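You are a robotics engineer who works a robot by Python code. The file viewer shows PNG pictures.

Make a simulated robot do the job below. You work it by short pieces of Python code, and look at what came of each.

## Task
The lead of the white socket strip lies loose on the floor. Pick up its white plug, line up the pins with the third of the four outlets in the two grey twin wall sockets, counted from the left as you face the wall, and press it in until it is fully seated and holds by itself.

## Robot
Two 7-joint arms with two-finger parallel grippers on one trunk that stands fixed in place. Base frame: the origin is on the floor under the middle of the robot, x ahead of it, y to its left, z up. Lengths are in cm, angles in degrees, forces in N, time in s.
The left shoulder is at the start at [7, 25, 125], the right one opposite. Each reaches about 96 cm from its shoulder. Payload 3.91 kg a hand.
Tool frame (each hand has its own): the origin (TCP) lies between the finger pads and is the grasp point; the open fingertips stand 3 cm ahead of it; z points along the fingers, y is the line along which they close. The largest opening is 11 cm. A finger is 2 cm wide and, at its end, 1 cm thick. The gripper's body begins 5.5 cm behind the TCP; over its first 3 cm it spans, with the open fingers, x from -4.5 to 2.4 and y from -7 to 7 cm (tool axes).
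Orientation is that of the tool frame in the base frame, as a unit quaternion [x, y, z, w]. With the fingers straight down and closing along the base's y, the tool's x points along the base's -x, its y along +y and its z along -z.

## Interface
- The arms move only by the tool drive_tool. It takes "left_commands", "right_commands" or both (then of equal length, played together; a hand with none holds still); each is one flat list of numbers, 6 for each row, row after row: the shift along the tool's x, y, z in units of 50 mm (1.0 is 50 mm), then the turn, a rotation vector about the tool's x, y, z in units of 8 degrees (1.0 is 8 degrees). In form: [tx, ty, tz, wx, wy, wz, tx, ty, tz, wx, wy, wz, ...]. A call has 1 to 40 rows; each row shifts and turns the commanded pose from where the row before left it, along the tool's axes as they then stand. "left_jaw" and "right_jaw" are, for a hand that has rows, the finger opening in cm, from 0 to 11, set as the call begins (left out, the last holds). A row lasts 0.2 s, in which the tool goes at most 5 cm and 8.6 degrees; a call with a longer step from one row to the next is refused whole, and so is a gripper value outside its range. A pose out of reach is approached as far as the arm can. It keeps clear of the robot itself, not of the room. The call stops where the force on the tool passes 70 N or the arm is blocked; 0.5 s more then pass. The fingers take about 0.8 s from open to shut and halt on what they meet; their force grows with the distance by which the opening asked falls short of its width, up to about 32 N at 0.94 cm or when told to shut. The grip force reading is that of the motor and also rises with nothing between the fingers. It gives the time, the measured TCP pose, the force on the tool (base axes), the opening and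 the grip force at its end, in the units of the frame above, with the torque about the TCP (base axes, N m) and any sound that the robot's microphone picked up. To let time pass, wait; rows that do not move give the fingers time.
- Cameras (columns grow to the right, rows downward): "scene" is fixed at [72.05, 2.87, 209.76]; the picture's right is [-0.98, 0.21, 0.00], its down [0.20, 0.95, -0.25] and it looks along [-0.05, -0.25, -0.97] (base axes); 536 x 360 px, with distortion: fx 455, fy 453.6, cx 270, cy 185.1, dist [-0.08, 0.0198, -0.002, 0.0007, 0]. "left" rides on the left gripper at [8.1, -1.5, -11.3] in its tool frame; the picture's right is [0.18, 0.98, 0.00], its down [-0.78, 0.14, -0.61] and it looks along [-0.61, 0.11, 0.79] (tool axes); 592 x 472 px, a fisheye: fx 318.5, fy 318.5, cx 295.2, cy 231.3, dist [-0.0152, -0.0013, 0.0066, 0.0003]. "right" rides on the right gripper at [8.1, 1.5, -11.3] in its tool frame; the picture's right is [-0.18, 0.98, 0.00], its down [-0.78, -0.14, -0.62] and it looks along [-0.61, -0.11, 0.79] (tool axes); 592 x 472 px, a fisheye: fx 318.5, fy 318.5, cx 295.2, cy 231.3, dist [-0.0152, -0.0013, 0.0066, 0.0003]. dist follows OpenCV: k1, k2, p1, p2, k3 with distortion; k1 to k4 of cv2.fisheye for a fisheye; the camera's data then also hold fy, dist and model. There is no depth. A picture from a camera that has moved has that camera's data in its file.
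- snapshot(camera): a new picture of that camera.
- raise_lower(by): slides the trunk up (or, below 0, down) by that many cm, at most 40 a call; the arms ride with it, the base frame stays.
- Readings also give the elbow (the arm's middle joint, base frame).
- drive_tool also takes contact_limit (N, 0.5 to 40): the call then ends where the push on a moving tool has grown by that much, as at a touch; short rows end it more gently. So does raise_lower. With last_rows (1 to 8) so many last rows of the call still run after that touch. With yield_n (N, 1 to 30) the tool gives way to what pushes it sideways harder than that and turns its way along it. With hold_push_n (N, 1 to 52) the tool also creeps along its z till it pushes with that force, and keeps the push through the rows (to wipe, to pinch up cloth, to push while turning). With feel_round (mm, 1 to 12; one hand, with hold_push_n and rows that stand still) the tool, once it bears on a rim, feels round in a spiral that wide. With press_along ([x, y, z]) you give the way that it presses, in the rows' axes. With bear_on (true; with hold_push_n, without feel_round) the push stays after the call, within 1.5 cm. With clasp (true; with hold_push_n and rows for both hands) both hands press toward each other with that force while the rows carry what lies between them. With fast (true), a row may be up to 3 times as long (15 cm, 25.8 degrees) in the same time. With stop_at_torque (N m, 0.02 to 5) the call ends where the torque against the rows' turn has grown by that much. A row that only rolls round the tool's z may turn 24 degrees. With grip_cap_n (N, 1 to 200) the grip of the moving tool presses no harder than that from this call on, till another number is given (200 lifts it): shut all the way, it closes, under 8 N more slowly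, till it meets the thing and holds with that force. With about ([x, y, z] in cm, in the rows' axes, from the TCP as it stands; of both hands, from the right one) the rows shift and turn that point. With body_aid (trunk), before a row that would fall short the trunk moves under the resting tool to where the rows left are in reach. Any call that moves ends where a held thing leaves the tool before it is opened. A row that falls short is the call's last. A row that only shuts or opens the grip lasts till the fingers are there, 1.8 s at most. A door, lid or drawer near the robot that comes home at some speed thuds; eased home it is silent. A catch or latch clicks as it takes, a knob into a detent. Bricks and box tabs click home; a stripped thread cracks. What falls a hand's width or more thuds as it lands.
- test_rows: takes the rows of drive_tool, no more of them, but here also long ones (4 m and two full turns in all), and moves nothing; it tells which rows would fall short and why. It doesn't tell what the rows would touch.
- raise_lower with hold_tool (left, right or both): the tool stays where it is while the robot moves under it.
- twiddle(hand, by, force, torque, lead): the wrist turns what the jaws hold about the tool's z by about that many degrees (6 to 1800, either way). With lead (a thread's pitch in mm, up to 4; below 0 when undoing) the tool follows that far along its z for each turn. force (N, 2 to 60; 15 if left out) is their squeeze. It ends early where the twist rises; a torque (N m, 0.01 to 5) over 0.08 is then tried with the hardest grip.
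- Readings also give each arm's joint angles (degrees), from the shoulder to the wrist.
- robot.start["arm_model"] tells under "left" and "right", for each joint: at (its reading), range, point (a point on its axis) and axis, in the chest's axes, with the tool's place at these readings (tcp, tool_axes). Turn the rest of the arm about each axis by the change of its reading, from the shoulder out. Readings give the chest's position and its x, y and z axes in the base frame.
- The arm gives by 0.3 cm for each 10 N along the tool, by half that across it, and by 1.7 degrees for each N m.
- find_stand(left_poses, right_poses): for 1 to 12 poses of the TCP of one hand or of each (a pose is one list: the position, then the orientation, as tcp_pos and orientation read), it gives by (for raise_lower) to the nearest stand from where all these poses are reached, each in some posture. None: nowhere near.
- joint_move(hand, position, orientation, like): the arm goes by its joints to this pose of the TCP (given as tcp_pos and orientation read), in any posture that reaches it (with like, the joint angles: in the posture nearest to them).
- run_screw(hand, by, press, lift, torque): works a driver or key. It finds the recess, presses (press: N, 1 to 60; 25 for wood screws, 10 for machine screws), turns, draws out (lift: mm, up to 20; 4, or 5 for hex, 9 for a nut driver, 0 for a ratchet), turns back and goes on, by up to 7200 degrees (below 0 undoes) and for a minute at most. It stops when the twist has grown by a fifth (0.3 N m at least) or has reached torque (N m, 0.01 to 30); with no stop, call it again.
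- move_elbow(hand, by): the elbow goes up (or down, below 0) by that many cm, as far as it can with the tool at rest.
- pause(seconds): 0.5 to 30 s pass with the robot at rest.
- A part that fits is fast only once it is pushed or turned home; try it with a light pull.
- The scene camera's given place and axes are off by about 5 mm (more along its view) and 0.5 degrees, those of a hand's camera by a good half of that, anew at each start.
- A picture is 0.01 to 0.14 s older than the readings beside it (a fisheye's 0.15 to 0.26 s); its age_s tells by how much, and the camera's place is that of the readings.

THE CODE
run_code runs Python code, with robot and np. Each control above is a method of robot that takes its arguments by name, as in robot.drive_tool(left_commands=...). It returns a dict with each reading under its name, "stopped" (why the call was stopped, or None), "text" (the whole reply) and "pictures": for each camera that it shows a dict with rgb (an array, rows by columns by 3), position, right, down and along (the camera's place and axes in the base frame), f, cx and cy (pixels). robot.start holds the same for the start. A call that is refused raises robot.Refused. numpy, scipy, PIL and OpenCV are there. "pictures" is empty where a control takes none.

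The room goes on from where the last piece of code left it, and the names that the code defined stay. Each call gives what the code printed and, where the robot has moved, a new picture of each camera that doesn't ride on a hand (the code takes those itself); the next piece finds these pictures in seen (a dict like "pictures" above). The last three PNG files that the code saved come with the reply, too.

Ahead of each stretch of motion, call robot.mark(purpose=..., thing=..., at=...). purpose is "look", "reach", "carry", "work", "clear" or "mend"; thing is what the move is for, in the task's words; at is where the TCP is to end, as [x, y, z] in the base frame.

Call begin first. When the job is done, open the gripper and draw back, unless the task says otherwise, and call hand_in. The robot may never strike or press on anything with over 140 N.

Request:
begin()

```text
The code runs in /workdir/runs/start0.
clock: 0.0
left_tcp_pos: [55.11, 17.02, 158.29]
left_orientation: [0.0, 1.0, 0.0, 0.0]
left_contact_force: [0.4, 0.8, 0.3]
left_torque: [0.01, 0.01, 0.01]
left_grip_width: 11.0
left_grip_force: 0.1
left_joint angles: [154.9, 10.9, -135.6, 50.4, -27.6, 115.0, -153.1]
left_elbow: [25.15, 30.99, 160.53]
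right_tcp_pos: [45.01, -22.3, 150.19]
right_orientation: [0.001, 1.0, 0.001, -0.001]
right_contact_force: [-0.3, 0.5, 0.1]
right_torque: [0.01, 0.0, 0.02]
right_grip_width: 11.03
right_grip_force: 0.0
right_joint angles: [147.8, 38.6, -101.9, 88.1, -44.2, 115.2, -124.6]
right_elbow: [24.76, -48.42, 152.37]
trunk travel left (down, up): [-68.5, 25.5]
chest position: [0.41, -0.16, 124.97]
chest axes: [[1.0, 0.0, -0.0032], [0.0, 1.0, 0.0006], [0.0032, -0.0006, 1.0]]
at 0 s; pictures: scene
```

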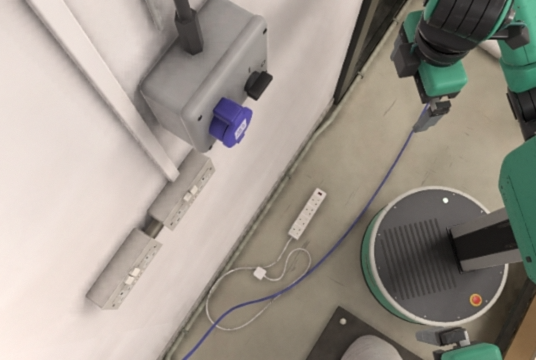

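```python
import cv2, os, json
from PIL import Image
print(robot.start.keys())
print(robot.start['arm_model'])
def save(p,name,scale=1,crop=None):
    im=p['rgb']
    if crop: im=im[crop[1]:crop[3],crop[0]:crop[2]]
    im=cv2.resize(im,None,fx=scale,fy=scale,interpolation=cv2.INTER_CUBIC)
    Image.fromarray(im).save(name)
S=robot.snapshot(camera='scene')['pictures']['scene']
L0=robot.snapshot(camera='left')['pictures']['left']
R0=robot.snapshot(camera='right')['pictures']['right']
for p in (S,L0,R0): print({k:v for k,v in p.items() if k!='rgb'})
save(S,'s.png',3);save(L0,'l.png',2);save(R0,'r.png',2)
```

```text
dict_keys(['stopped', 'text', 'clock', 'left_tcp_pos', 'left_orientation', 'left_contact_force', 'left_torque', 'left_grip_width', 'left_grip_force', 'left_joint angles', 'left_elbow', 'right_tcp_pos', 'right_orientation', 'right_contact_force', 'right_torque', 'right_grip_width', 'right_grip_force', 'right_joint angles', 'right_elbow', 'trunk travel left (down, up)', 'chest position', 'chest axes', 'pictures', 'arm_model'])
{'left': {'at': [154.93, 10.89, -135.57, 50.44, -27.63, 115.05, -153.11], 'range': [[-66.0, 170.0], [-23.0, 147.0], [-147.0, 147.0], [2.0, 144.0], [-164.0, 164.0], [-115.0, 115.0], [-172.0, 172.0]], 'point': [[6.6, 17.51, 0.04], [6.6, 25.07, 0.04], [11.55, 27.34, 10.73], [24.53, 31.27, 35.31], [33.81, 27.59, 41.99], [54.07, 17.29, 52.77], [54.1, 17.29, 47.27]], 'axis': [[0.0, -1.0, 0.0006], [-0.9072, 0.0002, 0.4207], [-0.4131, -0.1894, -0.8908], [0.5783, 0.7011, -0.4173], [-0.8055, 0.4094, -0.4285], [0.4523, 0.8919, 0.0019], [-0.0059, 0.0009, 1.0]], 'slides': [False, False, False, False, False, False, False], 'tcp': [54.18, 17.28, 33.77], 'tool_axes': [[-1.0, -0.0001, -0.0059], [-0.0001, 1.0, -0.0009], [0.0059, -0.0009, -1.0]]}, 'right': {'at':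 [147.81, 38.56, -101.94, 88.11, -44.24, 115.2, -124.57], 'range': [[-66.0, 170.0], [-23.0, 147.0], [-147.0, 147.0], [2.0, 144.0], [-164.0, 164.0], [-115.0, 115.0], [-172.0, 172.0]], 'point': [[6.6, -17.37, 0.06], [6.6, -24.93, 0.07], [11.57, -32.41, 8.03], [24.17, -48.32, 27.42], [31.03, -40.8, 33.8], [43.91, -22.07, 44.58], [43.94, -22.07, 39.08]], 'axis': [[0.0, -1.0, 0.0006], [0.848, -0.0003, -0.53], [0.4144, -0.623, 0.6635], [-0.7613, 0.1621, 0.6278], [0.512, 0.7443, 0.4288], [-0.8229, 0.5681, -0.0036], [0.0048, 0.0007, -1.0]], 'slides': [False, False, False, False, False, False, False], 'tcp': [44.0, -22.06, 25.58], 'tool_axes': [[-1.0, 0.0009, -0.0048], [0.0009, 1.0, 0.0007], [0.0048, 0.0007, -1.0]]}}
{'position': array([ 72.05,   2.87, 209.76]), 'right': array([-0.9779,  0.2089,  0.    ]), 'down': array([ 0.2021,  0.946 , -0.2534]), 'along': array([-0.0529, -0.2478, -0.9674]), 'f': 455.0, 'cx': 270.0, 'cy': 185.1, 'fy': 453.6, 'dist': array([-0.08  ,  0.0198, -0.002 ,  0.0007,  0.    ]), 'model': 'radial', 'age_s': 0.045}
{'position': array([ 47.13,  15.69, 169.48]), 'right': array([-1.788e-01,  9.839e-01,  7.000e-04]), 'down': array([0.7761, 0.1406, 0.6147]), 'along': array([ 0.6047,  0.1104, -0.7887]), 'f': 318.5, 'cx': 295.2, 'cy': 231.3, 'fy': 318.5, 'dist': array([-0.0152, -0.0013,  0.0066,  0.0003]), 'model': 'fisheye', 'age_s': 0.173}
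{'position': array([ 37.  , -20.71, 161.56]), 'right': array([ 1.803e-01,  9.836e-01, -1.000e-04]), 'down': array([ 0.7768, -0.1424,  0.6135]), 'along': array([ 0.6034, -0.1107, -0.7897]), 'f': 318.5, 'cx': 295.2, 'cy': 231.3, 'fy': 318.5, 'dist': array([-0.0152, -0.0013,  0.0066,  0.0003]), 'model': 'fisheye', 'age_s': 0.239}
at 0 s; pictures: s.png, l.png, r.png
```

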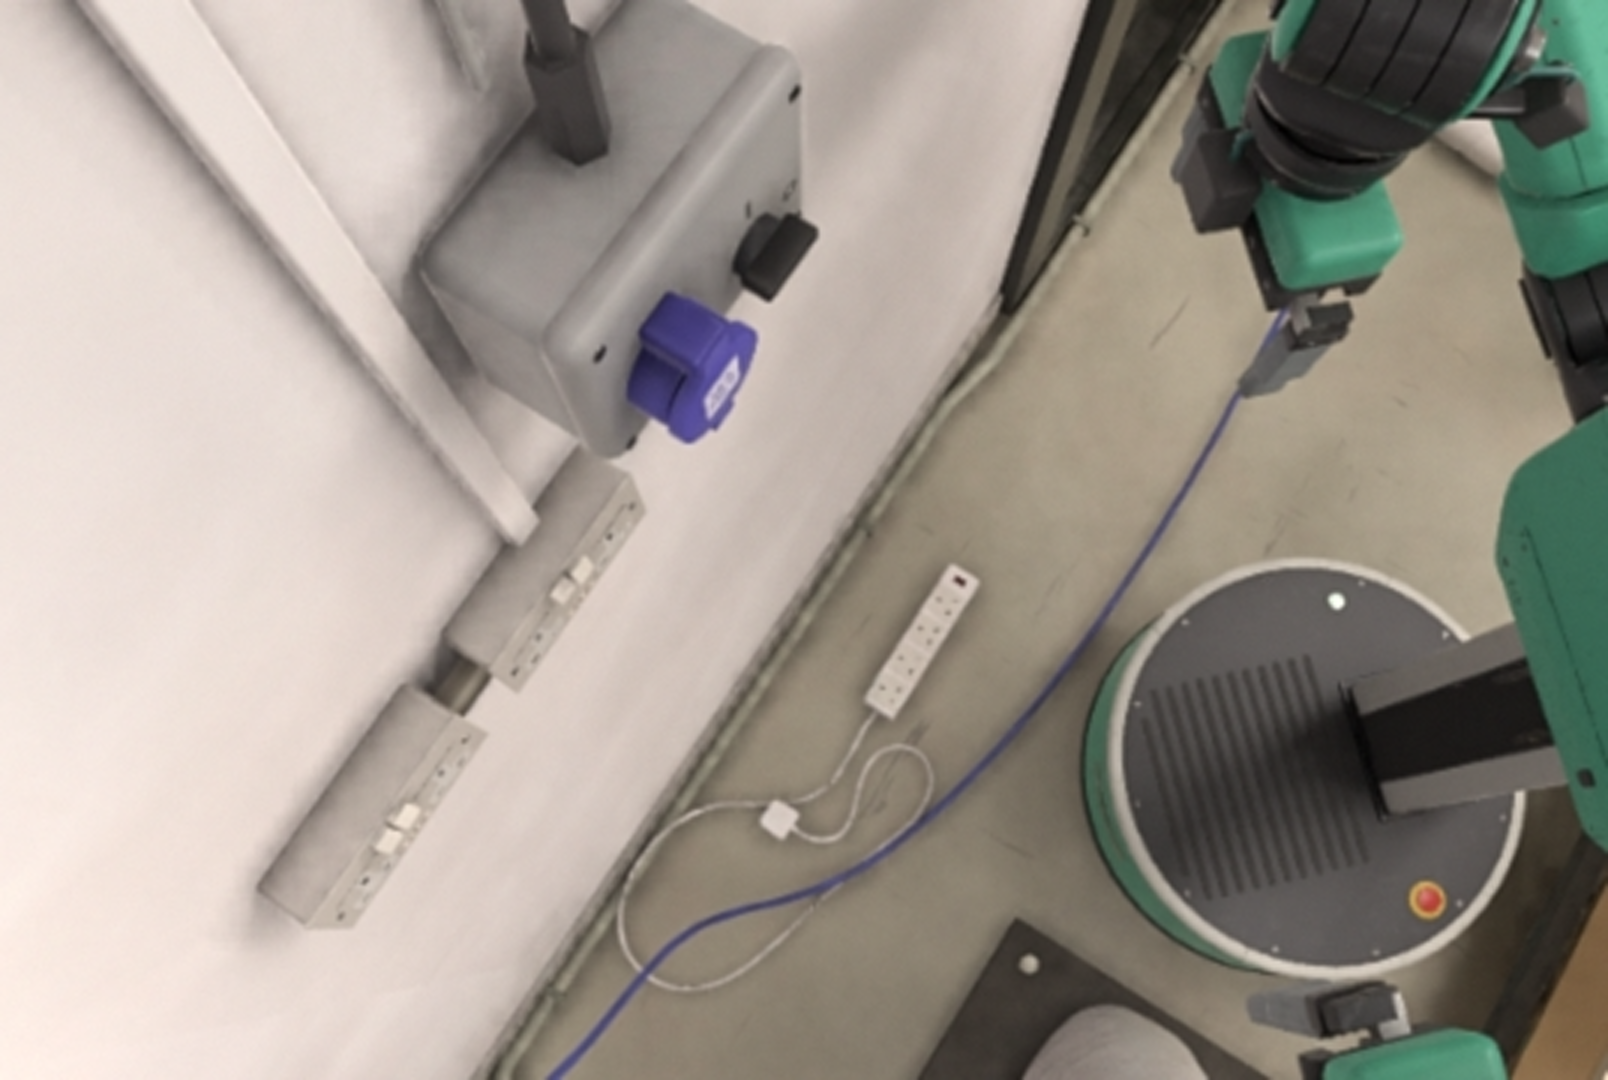

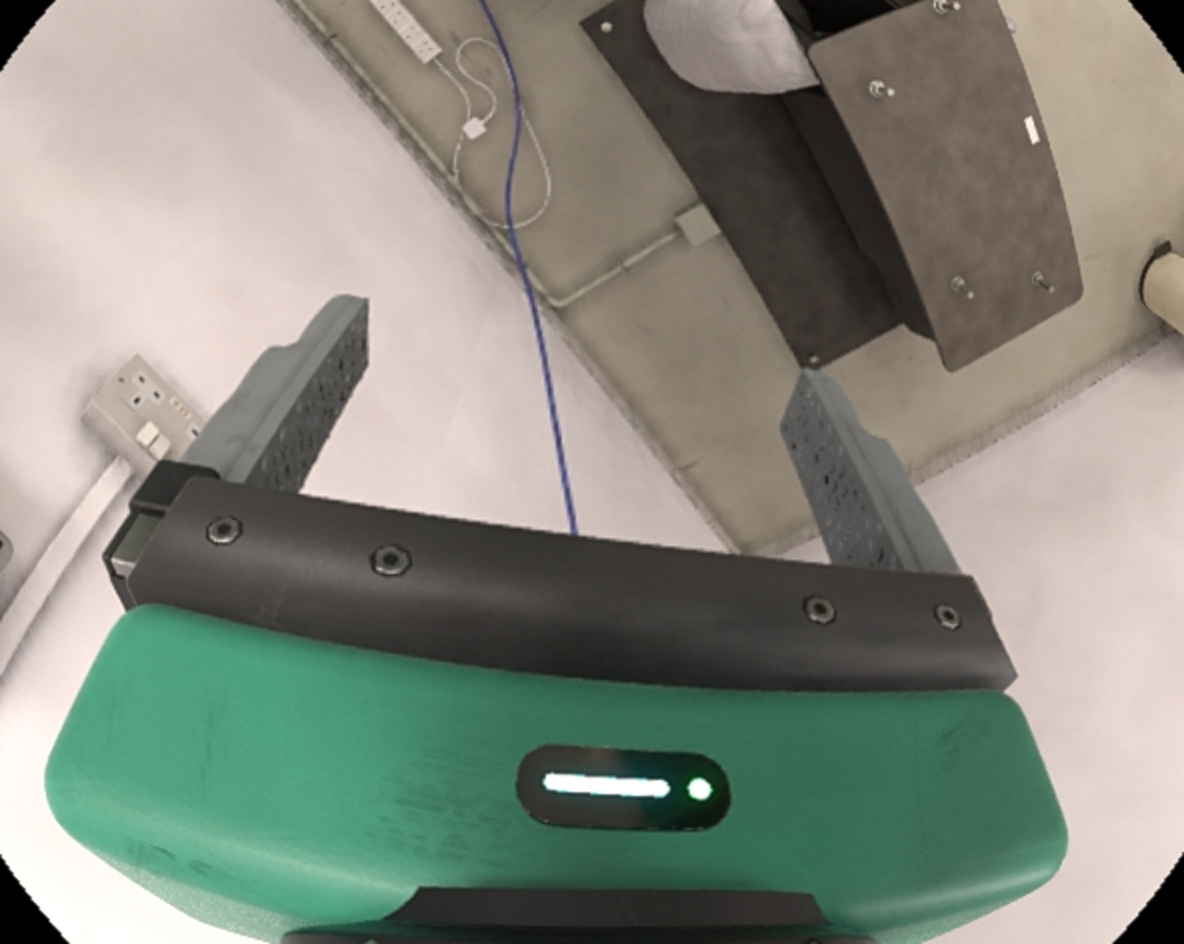

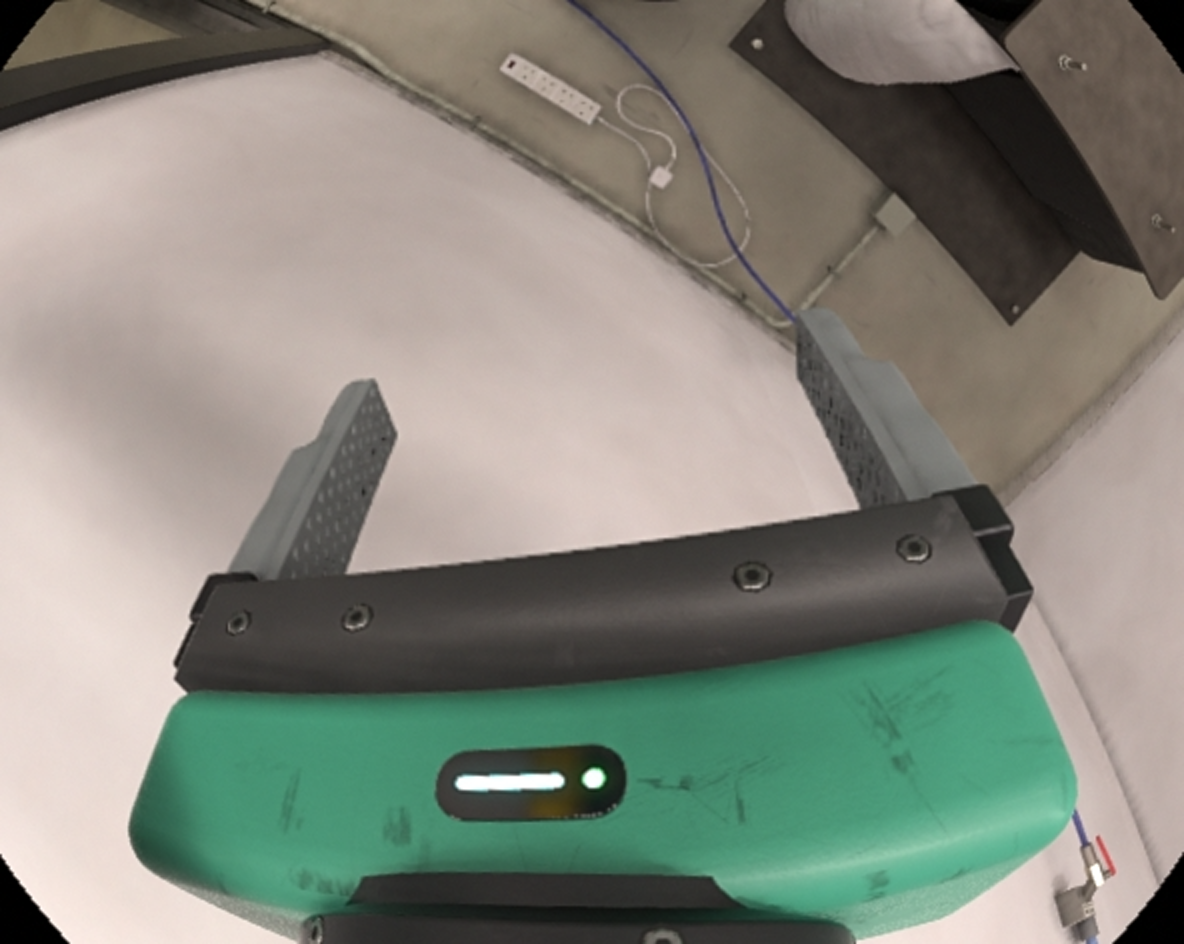

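```python
from scipy.spatial.transform import Rotation as Rot
def Kof(p): return np.array([[p['f'],0,p['cx']],[0,p.get('fy',p['f']),p['cy']],[0,0,1.]])
def Rof(p):
    M=np.array([p['right'],p['down'],p['along']],float)
    u,s,vt=np.linalg.svd(M); return u@vt
def ray(p,u,v):
    pt=np.array([[[u,v]]],float)
    if p['model']=='fisheye': n=cv2.fisheye.undistortPoints(pt,Kof(p),np.array(p['dist'],float))[0,0]
    else: n=cv2.undistortPoints(pt,Kof(p),np.array(p['dist'],float))[0,0]
    d=Rof(p).T@np.array([n[0],n[1],1.]); return np.array(p['position'],float),d/np.linalg.norm(d)
def proj(p,X):
    X=np.atleast_2d(np.array(X,float)); c=(Rof(p)@(X-p['position']).T).T
    if p['model']=='fisheye':
        r=np.hypot(c[:,0],c[:,1]); th=np.arctan2(r,c[:,2]); k=p['dist']
        td=th*(1+k[0]*th**2+k[1]*th**4+k[2]*th**6+k[3]*th**8)
        return np.c_[p['cx']+p['f']*td*c[:,0]/r,p['cy']+p['fy']*td*c[:,1]/r]
    return cv2.projectPoints(c,np.zeros(3),np.zeros(3),Kof(p),np.array(p['dist'],float))[0][:,0]
def onz(p,u,v,z=0):
    o,d=ray(p,u,v); return o+d*(z-o[2])/d[2]
def onplane(p,u,v,P,n):
    o,d=ray(p,u,v); return o+d*np.dot(P-o,n)/np.dot(d,n)
def tri(*obs):
    A=np.zeros((3,3));b=np.zeros(3);rs=[]
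    for p,u,v in obs:
        o,d=ray(p,u,v);M=np.eye(3)-np.outer(d,d);A+=M;b+=M@o;rs.append((o,M))
    X=np.linalg.solve(A,b); return X,[round(float(np.linalg.norm(M@(X-o))),2) for o,M in rs]
def un(u,v,s,c=(0,0)): return (u+.5)/s-.5+c[0],(v+.5)/s-.5+c[1]
np.set_printoptions(precision=2,suppress=True)
print('plug',tri((S,*un(779,819,3)),(L0,*un(474,128,2)),(R0,*un(661,177,2))))
print('strip sw',tri((S,*un(959,580,3)),(R0,*un(512,64,2))))
print('bolt',tri((S,*un(1029,964,3)),(L0,*un(606,27,2)),(R0,*un(757,44,2))))
for q in [(1000,305),(800,580),(640,810),(480,1060)]: print('wallbase',onz(S,*un(*q,3)))
for q in [(875,712),(835,780),(700,812),(622,915),(680,988),(830,895),(930,780),(900,745),(860,790),(825,840),(797,828)]: print('lead',onz(S,*un(*q,3),.4))
save(S,'s1.png',8,(190,170,350,345));save(S,'s2.png',7,(75,135,235,320));save(L0,'l1.png',10,(20,160,130,260))
```

```text
plug (array([ 73.67, -10.28,   1.68]), [1.08, 0.36, 0.75])
strip sw (array([ 38.39, -40.72,   2.47]), [1.03, 1.03])
bolt (array([41.93, 18.2 ,  2.04]), [0.99, 0.42, 0.63])
wallbase [ 20.51 -86.91   0.  ]
wallbase [ 63.09 -47.43   0.  ]
wallbase [ 94.4  -17.13   0.  ]
wallbase [124.3   14.19   0.  ]
lead [ 56.15 -24.35   0.4 ]
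lead [ 64.41 -15.41   0.4 ]
lead [ 85.48 -14.92   0.4 ]
lead [99.86 -2.26  0.4 ]
lead [93.37  9.92  0.4 ]
lead [68.81  1.27  0.4 ]
lead [ 50.25 -12.37   0.4 ]
lead [ 53.52 -18.56   0.4 ]
lead [ 61.02 -13.13   0.4 ]
lead [67.82 -6.87  0.4 ]
lead [71.58 -9.52  0.4 ]
at 0 s; pictures: s1.png, s2.png, l1.png
```

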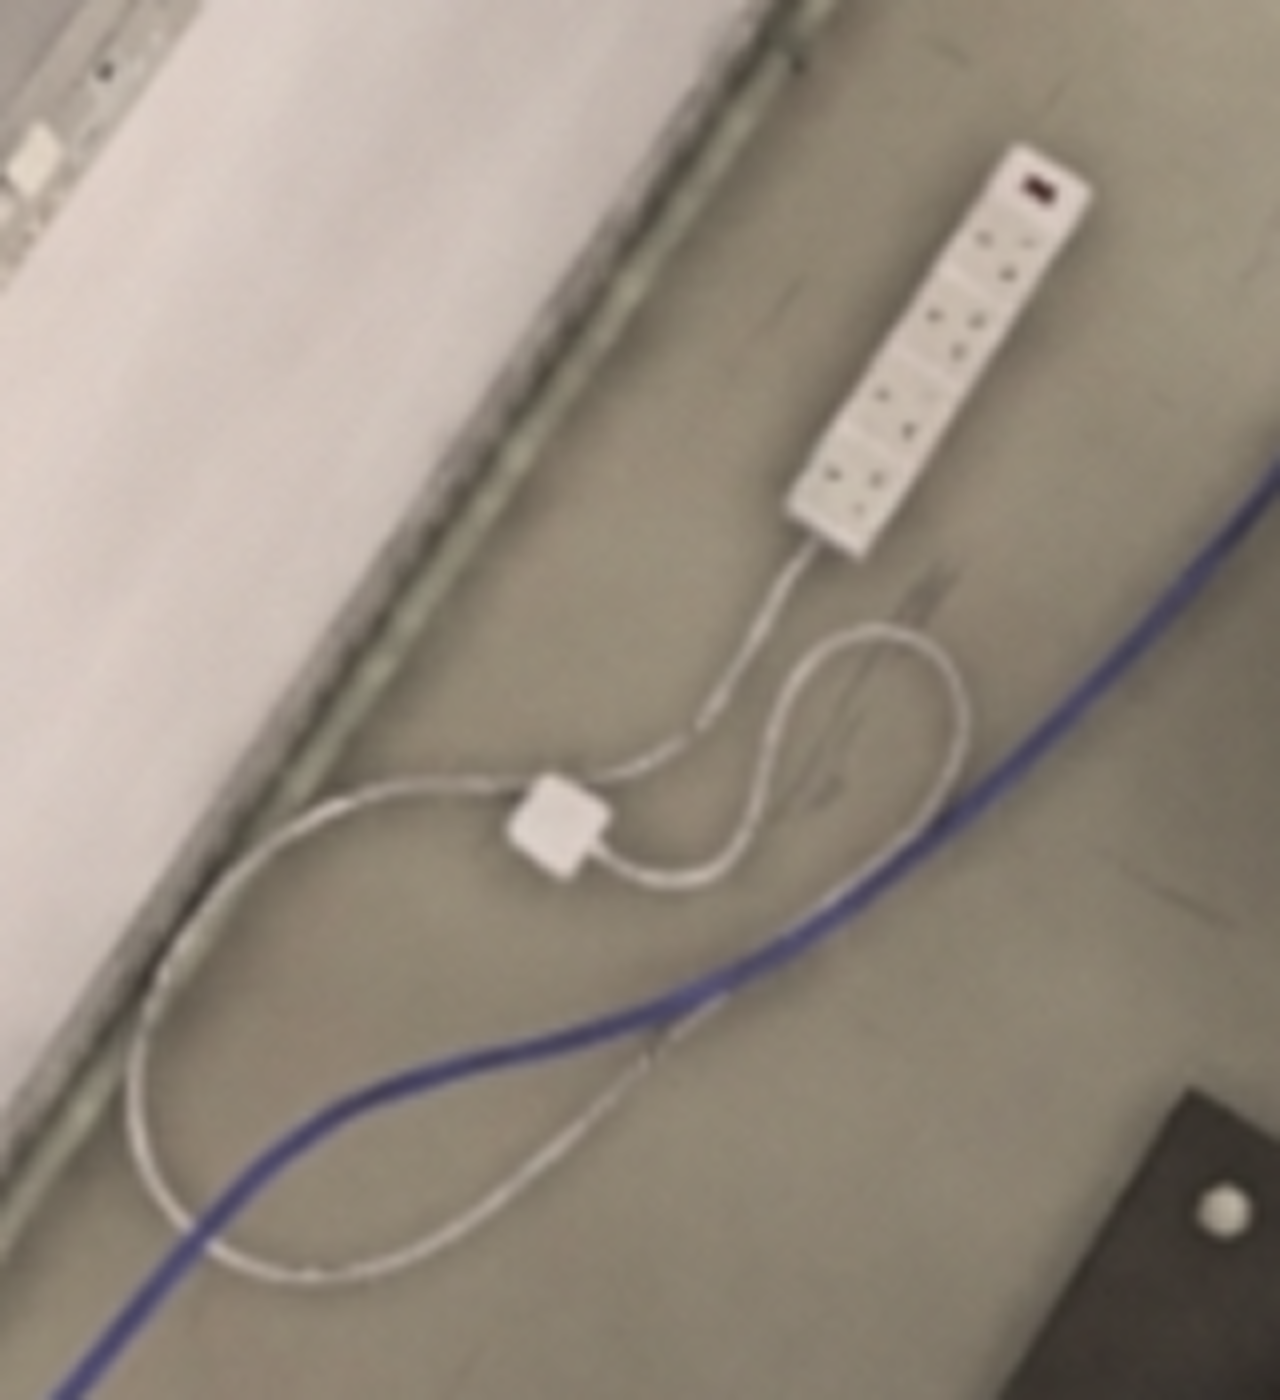

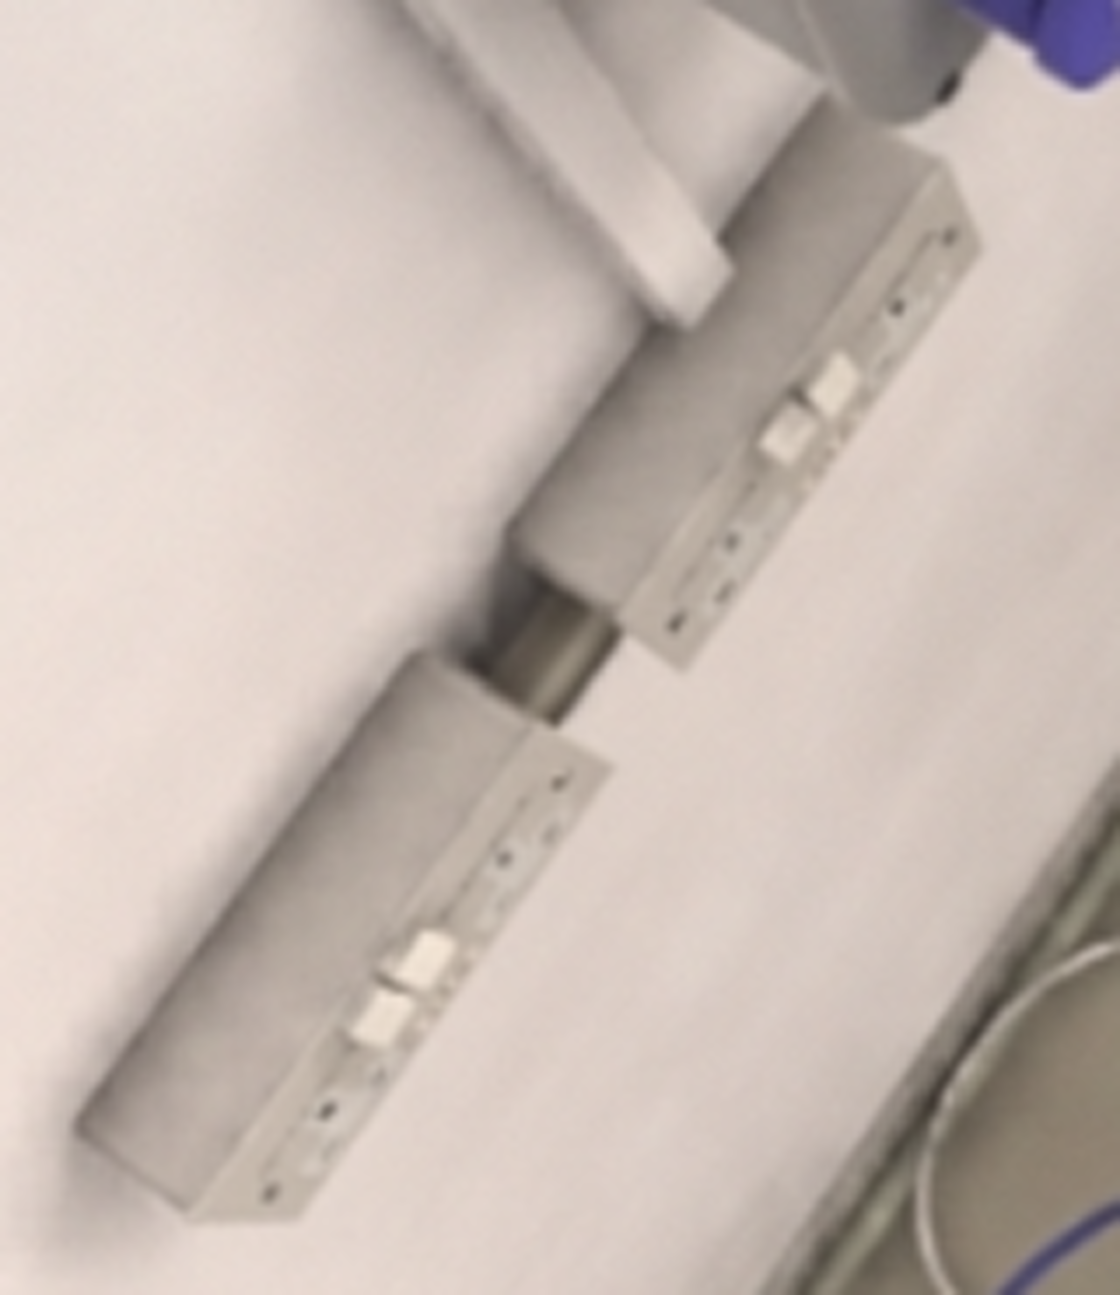

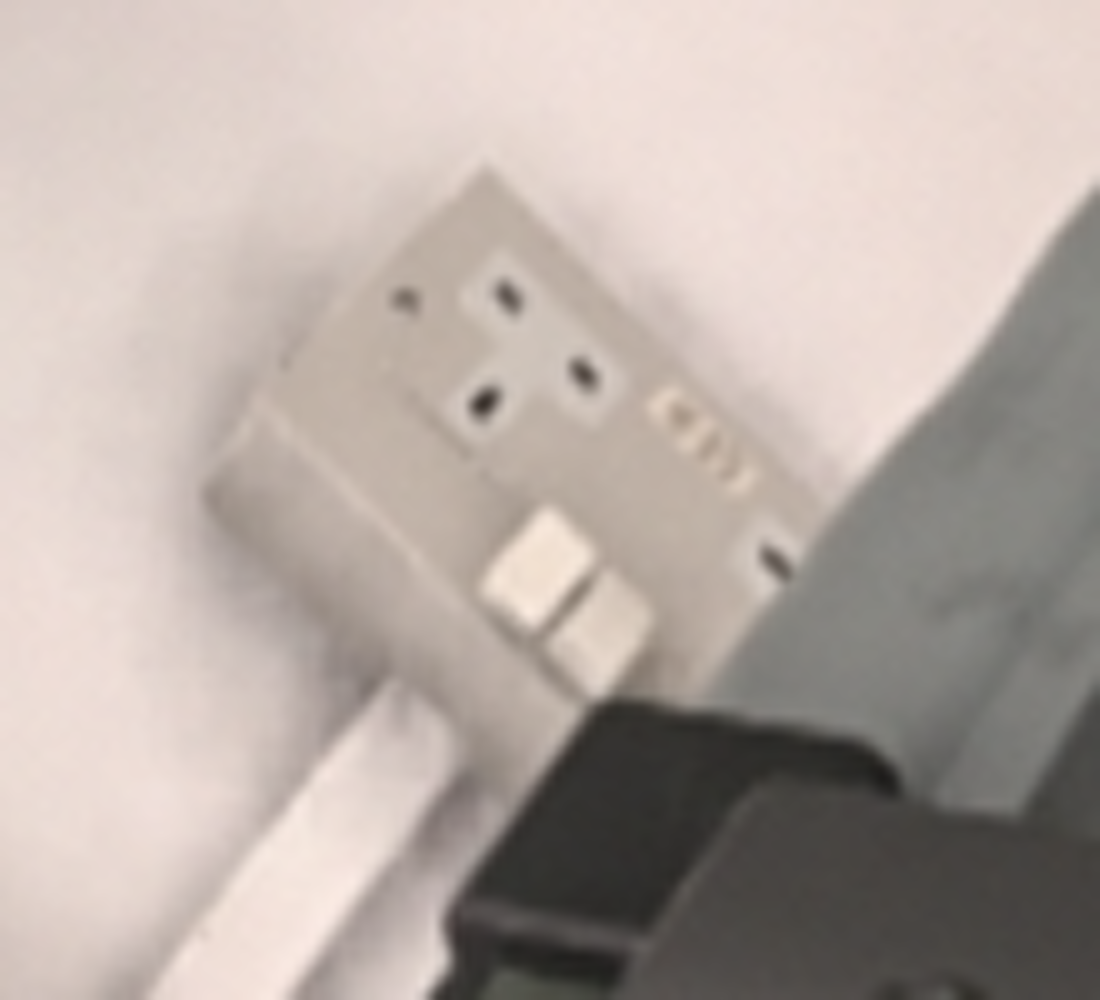

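```python
cs=(75,135);cl=(20,160)
for n,a,b in [('screw R',(950,236),(405,298)),('earth4',(897,307),(484,402)),('cornerBR',(983,247),(487,163)),('cornerTR',(945,160),(262,402)),('sw4',(832,385),(540,570)),('sw3',(788,432),(600,632)),('live3',(765,540),(776,560))]:
    print(n,tri((S,*un(*a,7,cs)),(L0,*un(*b,10,cl))))
# hose
for n,a,b in [('bolt2',(814,359),(1015,310)),('table c1',(812,45),(1008,38)),('table bolt',(878,89),(1068,64)),('table bolt2',(958,286),(1159,222)),('table c2',(950,371),(1160,298)),('box',(697,225),(895,214))]:
    print(n,tri((L0,*un(*a,2)),(R0,*un(*b,2))))
save(L0,'l1.png',9,(180,0,310,140));save(R0,'r1.png',9,(270,10,410,170))
```

```text
screw R (array([ 77.98, -24.03, 126.65]), [0.03, 0.03])
earth4 (array([ 79.73, -22.14, 127.18]), [0.09, 0.09])
cornerBR (array([ 77.47, -24.83, 122.36]), [0.11, 0.11])
cornerTR (array([ 77.52, -24.62, 130.94]), [0.15, 0.15])
sw4 (array([ 81.54, -19.66, 129.6 ]), [0.11, 0.11])
sw3 (array([ 82.91, -18.67, 129.48]), [0.13, 0.13])
live3 (array([ 84.53, -17.24, 124.79]), [0.08, 0.08])
bolt2 (array([123.6 , 100.64,   0.58]), [0.05, 0.05])
table c1 (array([37.79, 51.94, 58.35]), [0.1, 0.1])
table bolt (array([41.38, 65.64, 59.13]), [0.03, 0.03])
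table bolt2 (array([72.89, 97.38, 58.79]), [0.09, 0.09])
table c2 (array([ 94.04, 108.72,  54.31]), [0.01, 0.01])
box (array([88.91, 52.22,  4.95]), [0.39, 0.39])
at 0 s; pictures: l1.png, r1.png
```

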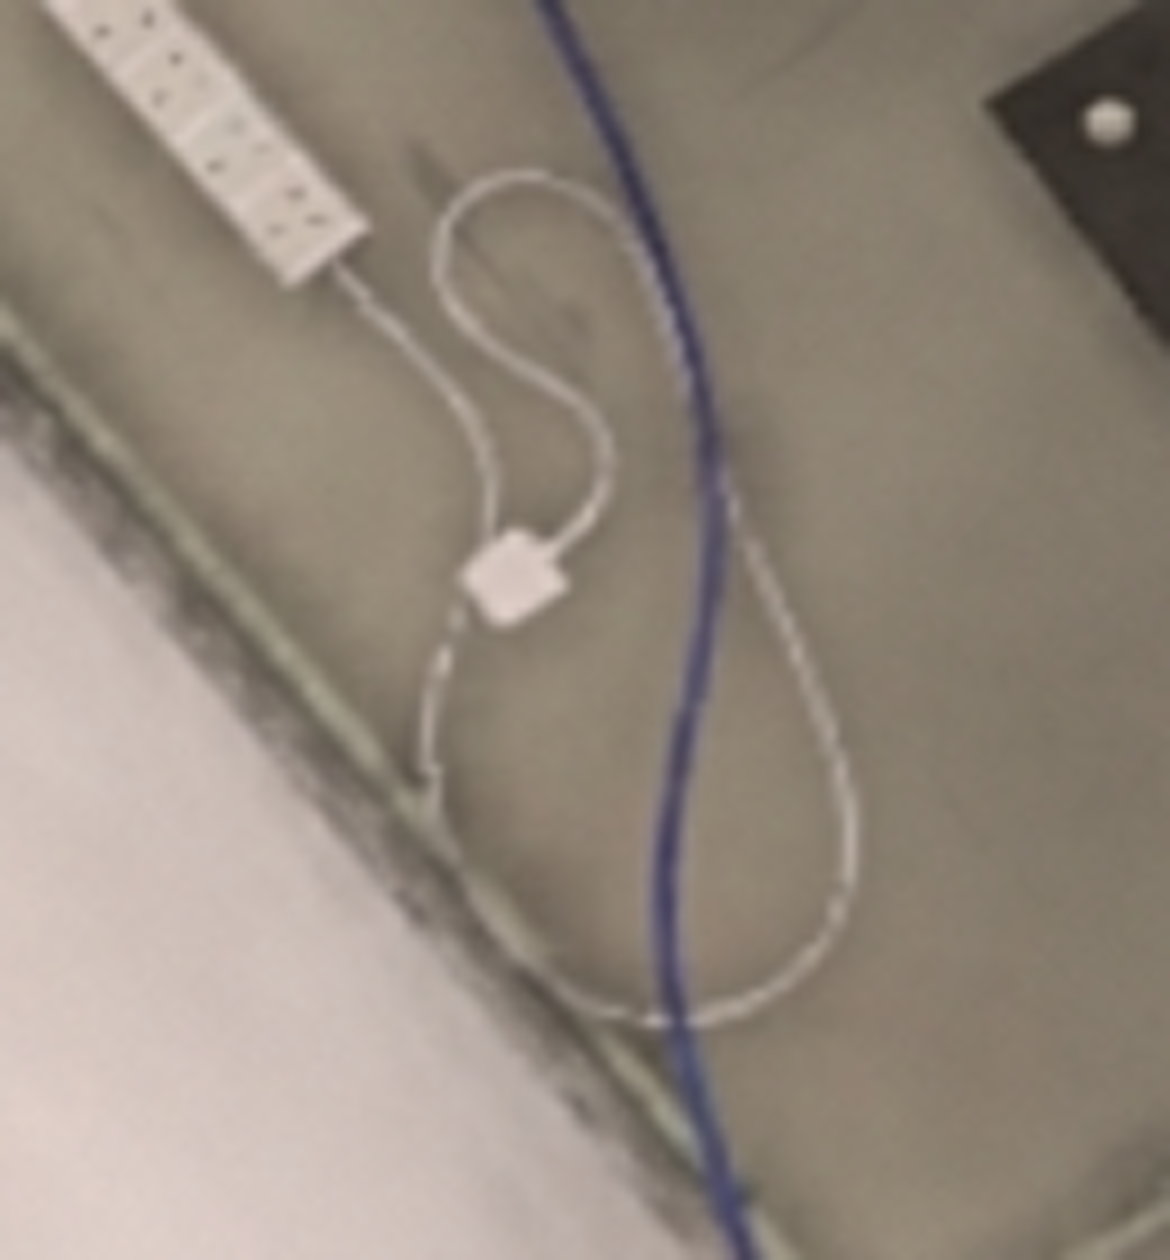

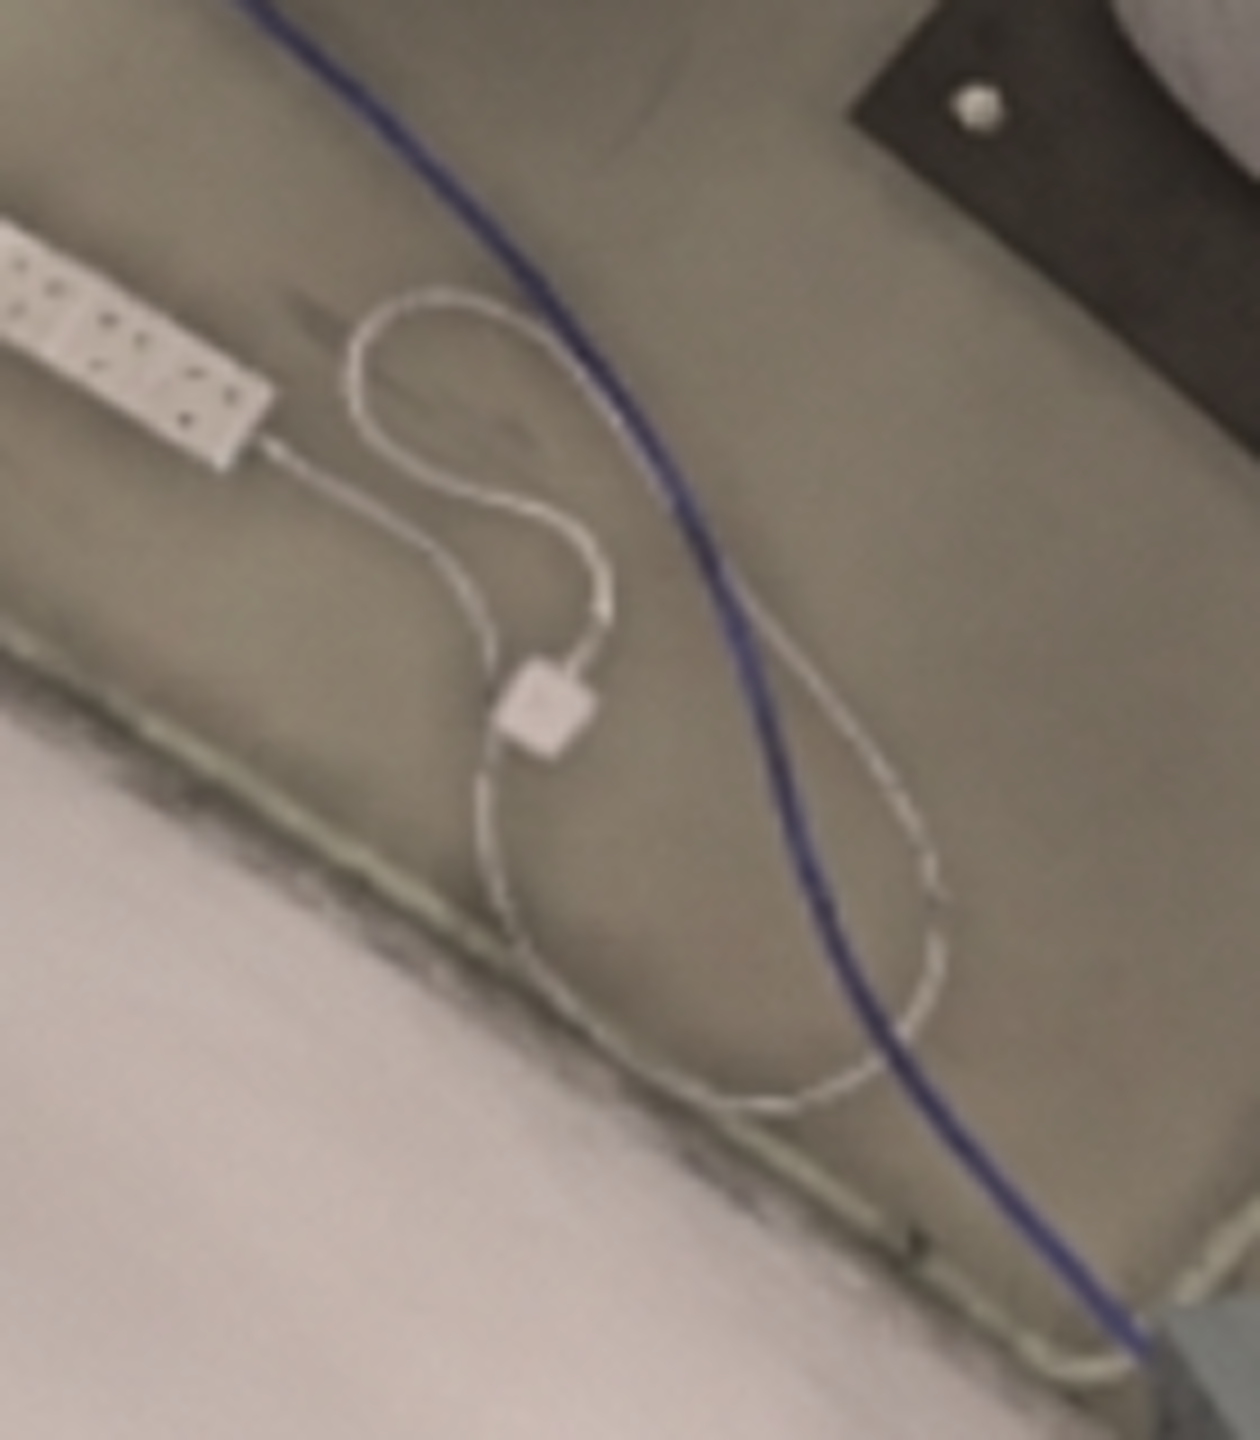

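```python
# socket row from the scene camera (screws at z~126.65)
sc=[onz(S,*un(*q,7,cs),126.65) for q in [(950,236),(676,624),(559,781),(270,1193)]]
print(np.array(sc),np.linalg.norm(sc[1]-sc[0]),np.linalg.norm(sc[3]-sc[2]))
aw=sc[3]-sc[0];aw/=np.linalg.norm(aw);nw=np.array([-aw[1],aw[0],0]);print(aw,nw,np.degrees(np.arctan2(aw[1],aw[0])))
E3=onz(S,*un(732,541,7,cs),127.2);print('E3',E3)
W0=onz(S,*un(80,1128,7,cs),130.95);print('wall',W0,(W0-sc[0])@nw)
B=onplane(S,*un(420,268,3),W0,nw);print('box back top',B)
for q in [(552,335),(790,55)]: X=onz(S,*un(*q,3),B[2]);print(X,(X-W0)@nw)
print('box back bottom',onplane(S,*un(480,380,3),W0,nw))
# hose: match along curves
def dense(pts,n=30):
    pts=np.array(pts,float);return np.concatenate([np.linspace(pts[i],pts[i+1],n) for i in range(len(pts)-1)])
hr=dense([(245,0),(400,145),(530,280),(640,425),(720,580),(770,730),(805,870),(850,985),(900,1060),(1020,1210),(1145,1355)])
for q in [(548,0),(630,185),(710,440),(705,620),(668,850),(678,1020),(740,1250)]:
    best=min((tri((L0,*un(*q,9,(180,0))),(R0,*un(*h,9,(270,10)))) for h in hr),key=lambda t:t[1][0]);print('hose',best)
def toolR(z,y):
    z=np.array(z,float);z/=np.linalg.norm(z);y=np.array(y,float);y=y-z*(y@z);y/=np.linalg.norm(y);return Rot.from_matrix(np.c_[np.cross(y,z),y,z])
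up=np.array([0,0,1.])
for t in (0,6,12):
    Rg=toolR(-up*np.cos(np.radians(t))-nw*np.sin(np.radians(t)),aw)
    print(t,robot.find_stand(right_poses=[[73.7,-10.3,4.5,*Rg.as_quat()]])['text'])
Ri=toolR(-nw,aw)
print(Ri.as_matrix())
print(robot.find_stand(right_poses=[[*(E3+nw*3),*Ri.as_quat()],[*(E3+nw*12),*Ri.as_quat()]])['text'])
save(L0,'l1.png',5,(280,0,520,120));save(R0,'r1.png',5,(340,0,592,120));save(S,'s1.png',5,(290,200,536,360))
```

```text
[[ 77.96 -24.05 126.65]
 [ 87.   -14.98 126.65]
 [ 90.7  -11.47 126.65]
 [ 99.69  -2.46 126.65]] 12.81403327698171 12.722909554426238
[0.71 0.7  0.  ] [-0.7   0.71  0.  ] 44.82228691421709
E3 [ 85.09 -16.76 127.2 ]
wall [102.7   -4.65 130.95] -3.6740306056020904
box back top [ 82.24 -24.98 159.93]
[ 77.46 -20.92 159.93] 6.25116983963618
[ 65.62 -31.52 159.93] 7.084173371924855
box back bottom [ 82.48 -24.74 148.6 ]
hose (array([ 38.92, -13.16,   0.25]), [0.02, 0.02])
hose (array([49.52, -6.45,  3.56]), [0.02, 0.02])
hose (array([64.09,  0.  ,  1.  ]), [0.06, 0.06])
hose (array([74.03,  1.81,  7.06]), [0.06, 0.06])
hose (array([85.09,  2.62, 18.07]), [0.0, 0.0])
hose (array([90.35,  5.47, 31.66]), [0.04, 0.04])
hose (array([96.57, 10.78, 45.83]), [0.05, 0.05])
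0 by: None
6 by: None
12 by: None
[[ 0.    0.71  0.7 ]
 [ 0.    0.7  -0.71]
 [-1.    0.    0.  ]]
by: 0.0
at 0 s; pictures: scene, l1.png, r1.png, s1.png
```

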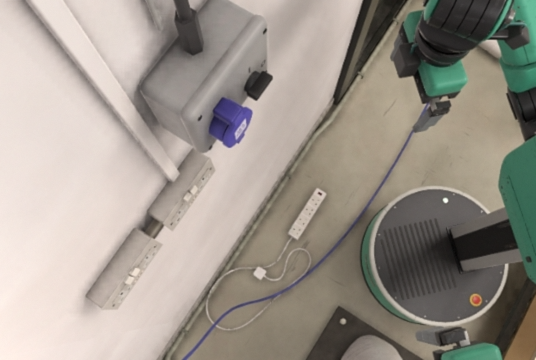

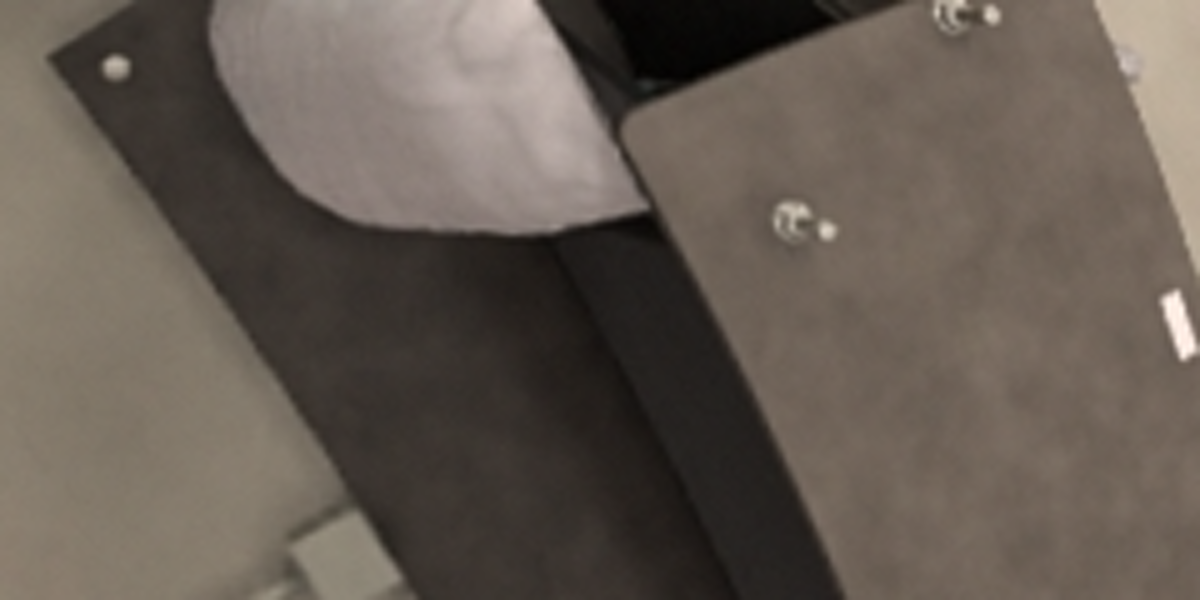

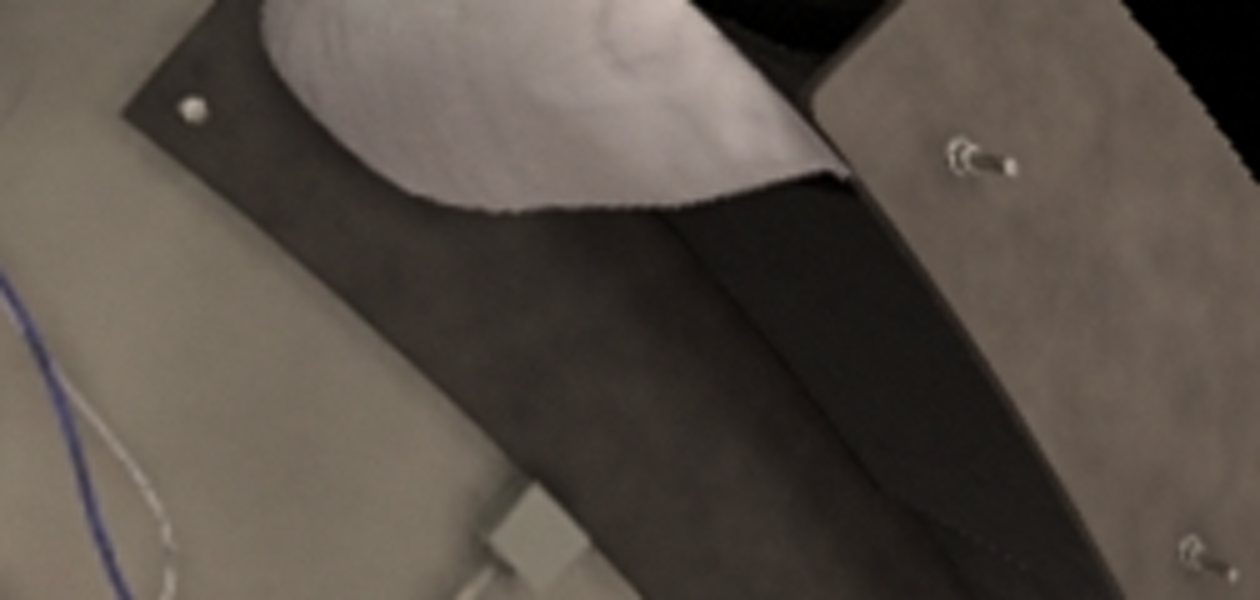

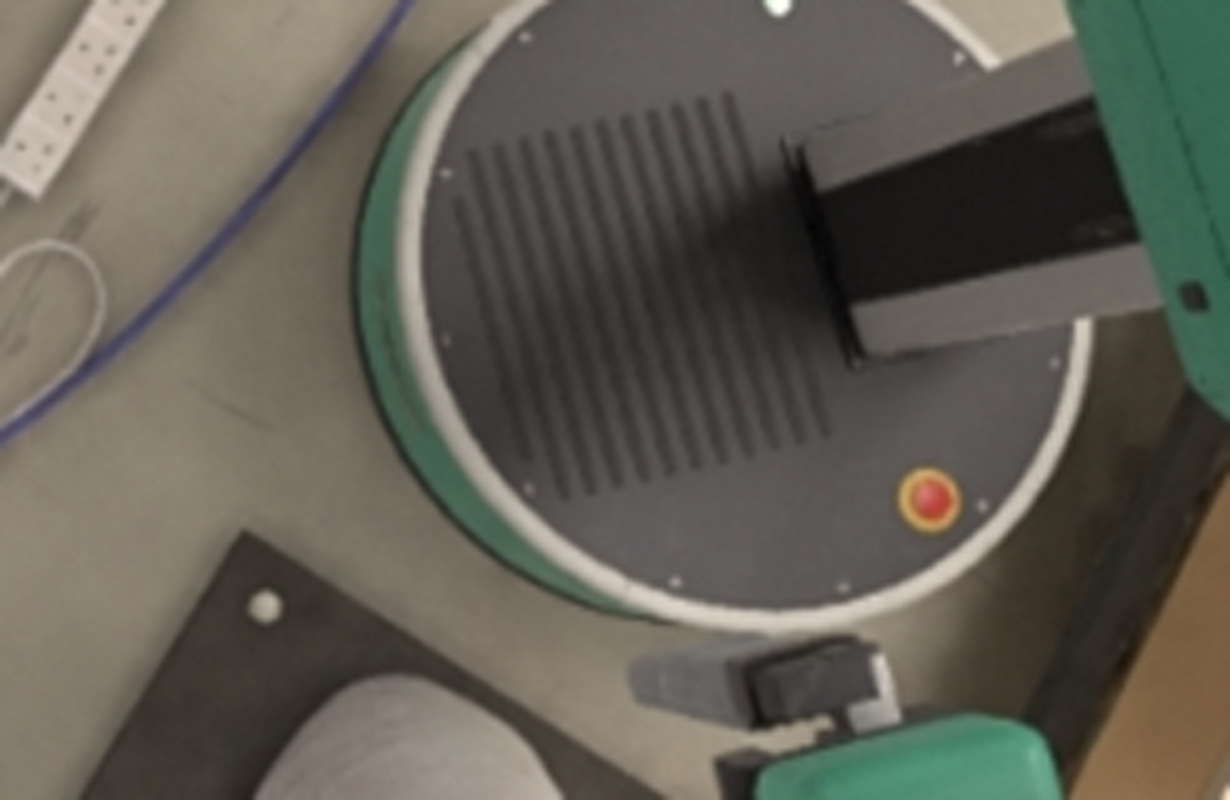

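```python
for z in (0,20,50,75,90):
    print(z,[onz(S,*un(*q,5,(290,200)),z) for q in [(1230,445),(1070,800),(1190,400),(1030,710)]])
print(tri((L0,*un(465,68,5,(280,0))),(R0,*un(625,68,5,(340,0)))))
def Rgr(t,s=0,yaw=0):
    R0_=toolR(-up*np.cos(np.radians(t))-nw*np.sin(np.radians(t)),aw)
    return Rot.from_euler('z',yaw,degrees=True)*R0_*Rot.from_euler('x',-s,degrees=True)
for s in (0,5,10,15):
    out=[]
    for t in (0,12,18,24,30,40):
        R_=Rgr(t,s);P=np.array([73.7,-10.3,3.2])-R_.apply([0,0,1.5])
        out.append(robot.find_stand(right_poses=[[*P,*R_.as_quat()]])['by'])
    print(s,R_.apply([0,0,1]),out)
```

```text
0 [array([-49.14,  23.54,   0.  ]), array([-24.33,  49.97,   0.  ]), array([-46.75,  18.74,   0.  ]), array([-23.14,  41.66,   0.  ])]
20 [array([-37.58,  21.57,  20.  ]), array([-15.14,  45.47,  20.  ]), array([-35.42,  17.23,  20.  ]), array([-14.06,  37.96,  20.  ])]
50 [array([-20.25,  18.61,  50.  ]), array([-1.36, 38.74, 50.  ]), array([-18.43,  14.96,  50.  ]), array([-0.45, 32.41, 50.  ])]
75 [array([-5.81, 16.15, 75.  ]), array([10.13, 33.13, 75.  ]), array([-4.27, 13.07, 75.  ]), array([10.9 , 27.79, 75.  ])]
90 [array([ 2.86, 14.67, 90.  ]), array([17.02, 29.76, 90.  ]), array([ 4.22, 11.93, 90.  ]), array([17.71, 25.02, 90.  ])]
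(array([37.04, 43.06, 44.58]), [0.05, 0.05])
0 [ 0.45 -0.46 -0.77] [None, None, None, None, None, None]
5 [ 0.51 -0.39 -0.76] [None, None, None, None, None, None]
10 [ 0.57 -0.33 -0.75] [None, None, None, None, None, None]
15 [ 0.62 -0.26 -0.74] [None, None, None, None, None, None]
at 0 s; pictures: scene
```

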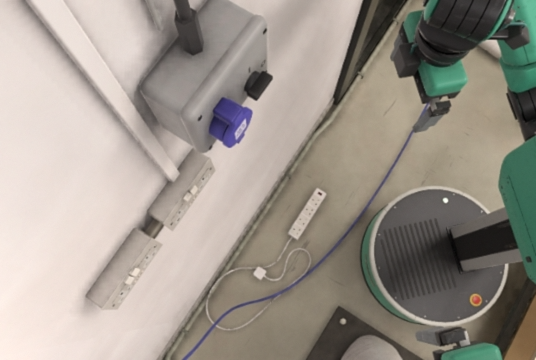

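```python
for t,s in ((0,0),(12,0),(24,0),(24,15)):
    out=[]
    for dz in (5,10,20,30,40,50,60,68.5):
        R_=Rgr(t,s);P=np.array([73.7,-10.3,3.2+dz])-R_.apply([0,0,1.5])
        out.append(robot.find_stand(right_poses=[[*P,*R_.as_quat()]])['by'])
    print(t,s,out)
def rows_between(P0,R0_,P1,R1,step=4.5,astep=7.5,n=None):
    rv=(R0_.inv()*R1).as_rotvec()
    if n is None: n=max(1,int(np.ceil(np.linalg.norm(P1-P0)/step)),int(np.ceil(np.degrees(np.linalg.norm(rv))/astep)))
    rows=[];R=R0_
    for i in range(n):
        rows+=[*(R.inv().apply((P1-P0)/n)/5),*(np.degrees(rv/n)/8)];R=R*Rot.from_rotvec(rv/n)
    return [float(x) for x in rows]
Pc=np.array(robot.start['right_tcp_pos']);Rc=Rot.from_quat(robot.start['right_orientation'])
for t in (0,12):
    R_=Rgr(t);P=np.array([73.7,-10.3,3.2+68.5])-R_.apply([0,0,1.5])
    r=robot.test_rows(right_commands=rows_between(Pc,Rc,P-R_.apply([0,0,15]),R_)+rows_between(P-R_.apply([0,0,15]),R_,P,R_,step=2));print(r['text'])
```

```text
0 0 [None, None, -60.0, -60.0, -60.0, -50.0, -40.0, -30.0]
12 0 [None, None, -60.0, -60.0, -60.0, -50.0, -40.0, -30.0]
24 0 [None, -60.0, -60.0, -60.0, -60.0, -50.0, -40.0, -30.0]
24 15 [-60.0, -60.0, -60.0, -60.0, -50.0, -40.0, -30.0, -20.0]
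every row is in reach
every row is in reach
at 0 s; pictures: scene
```

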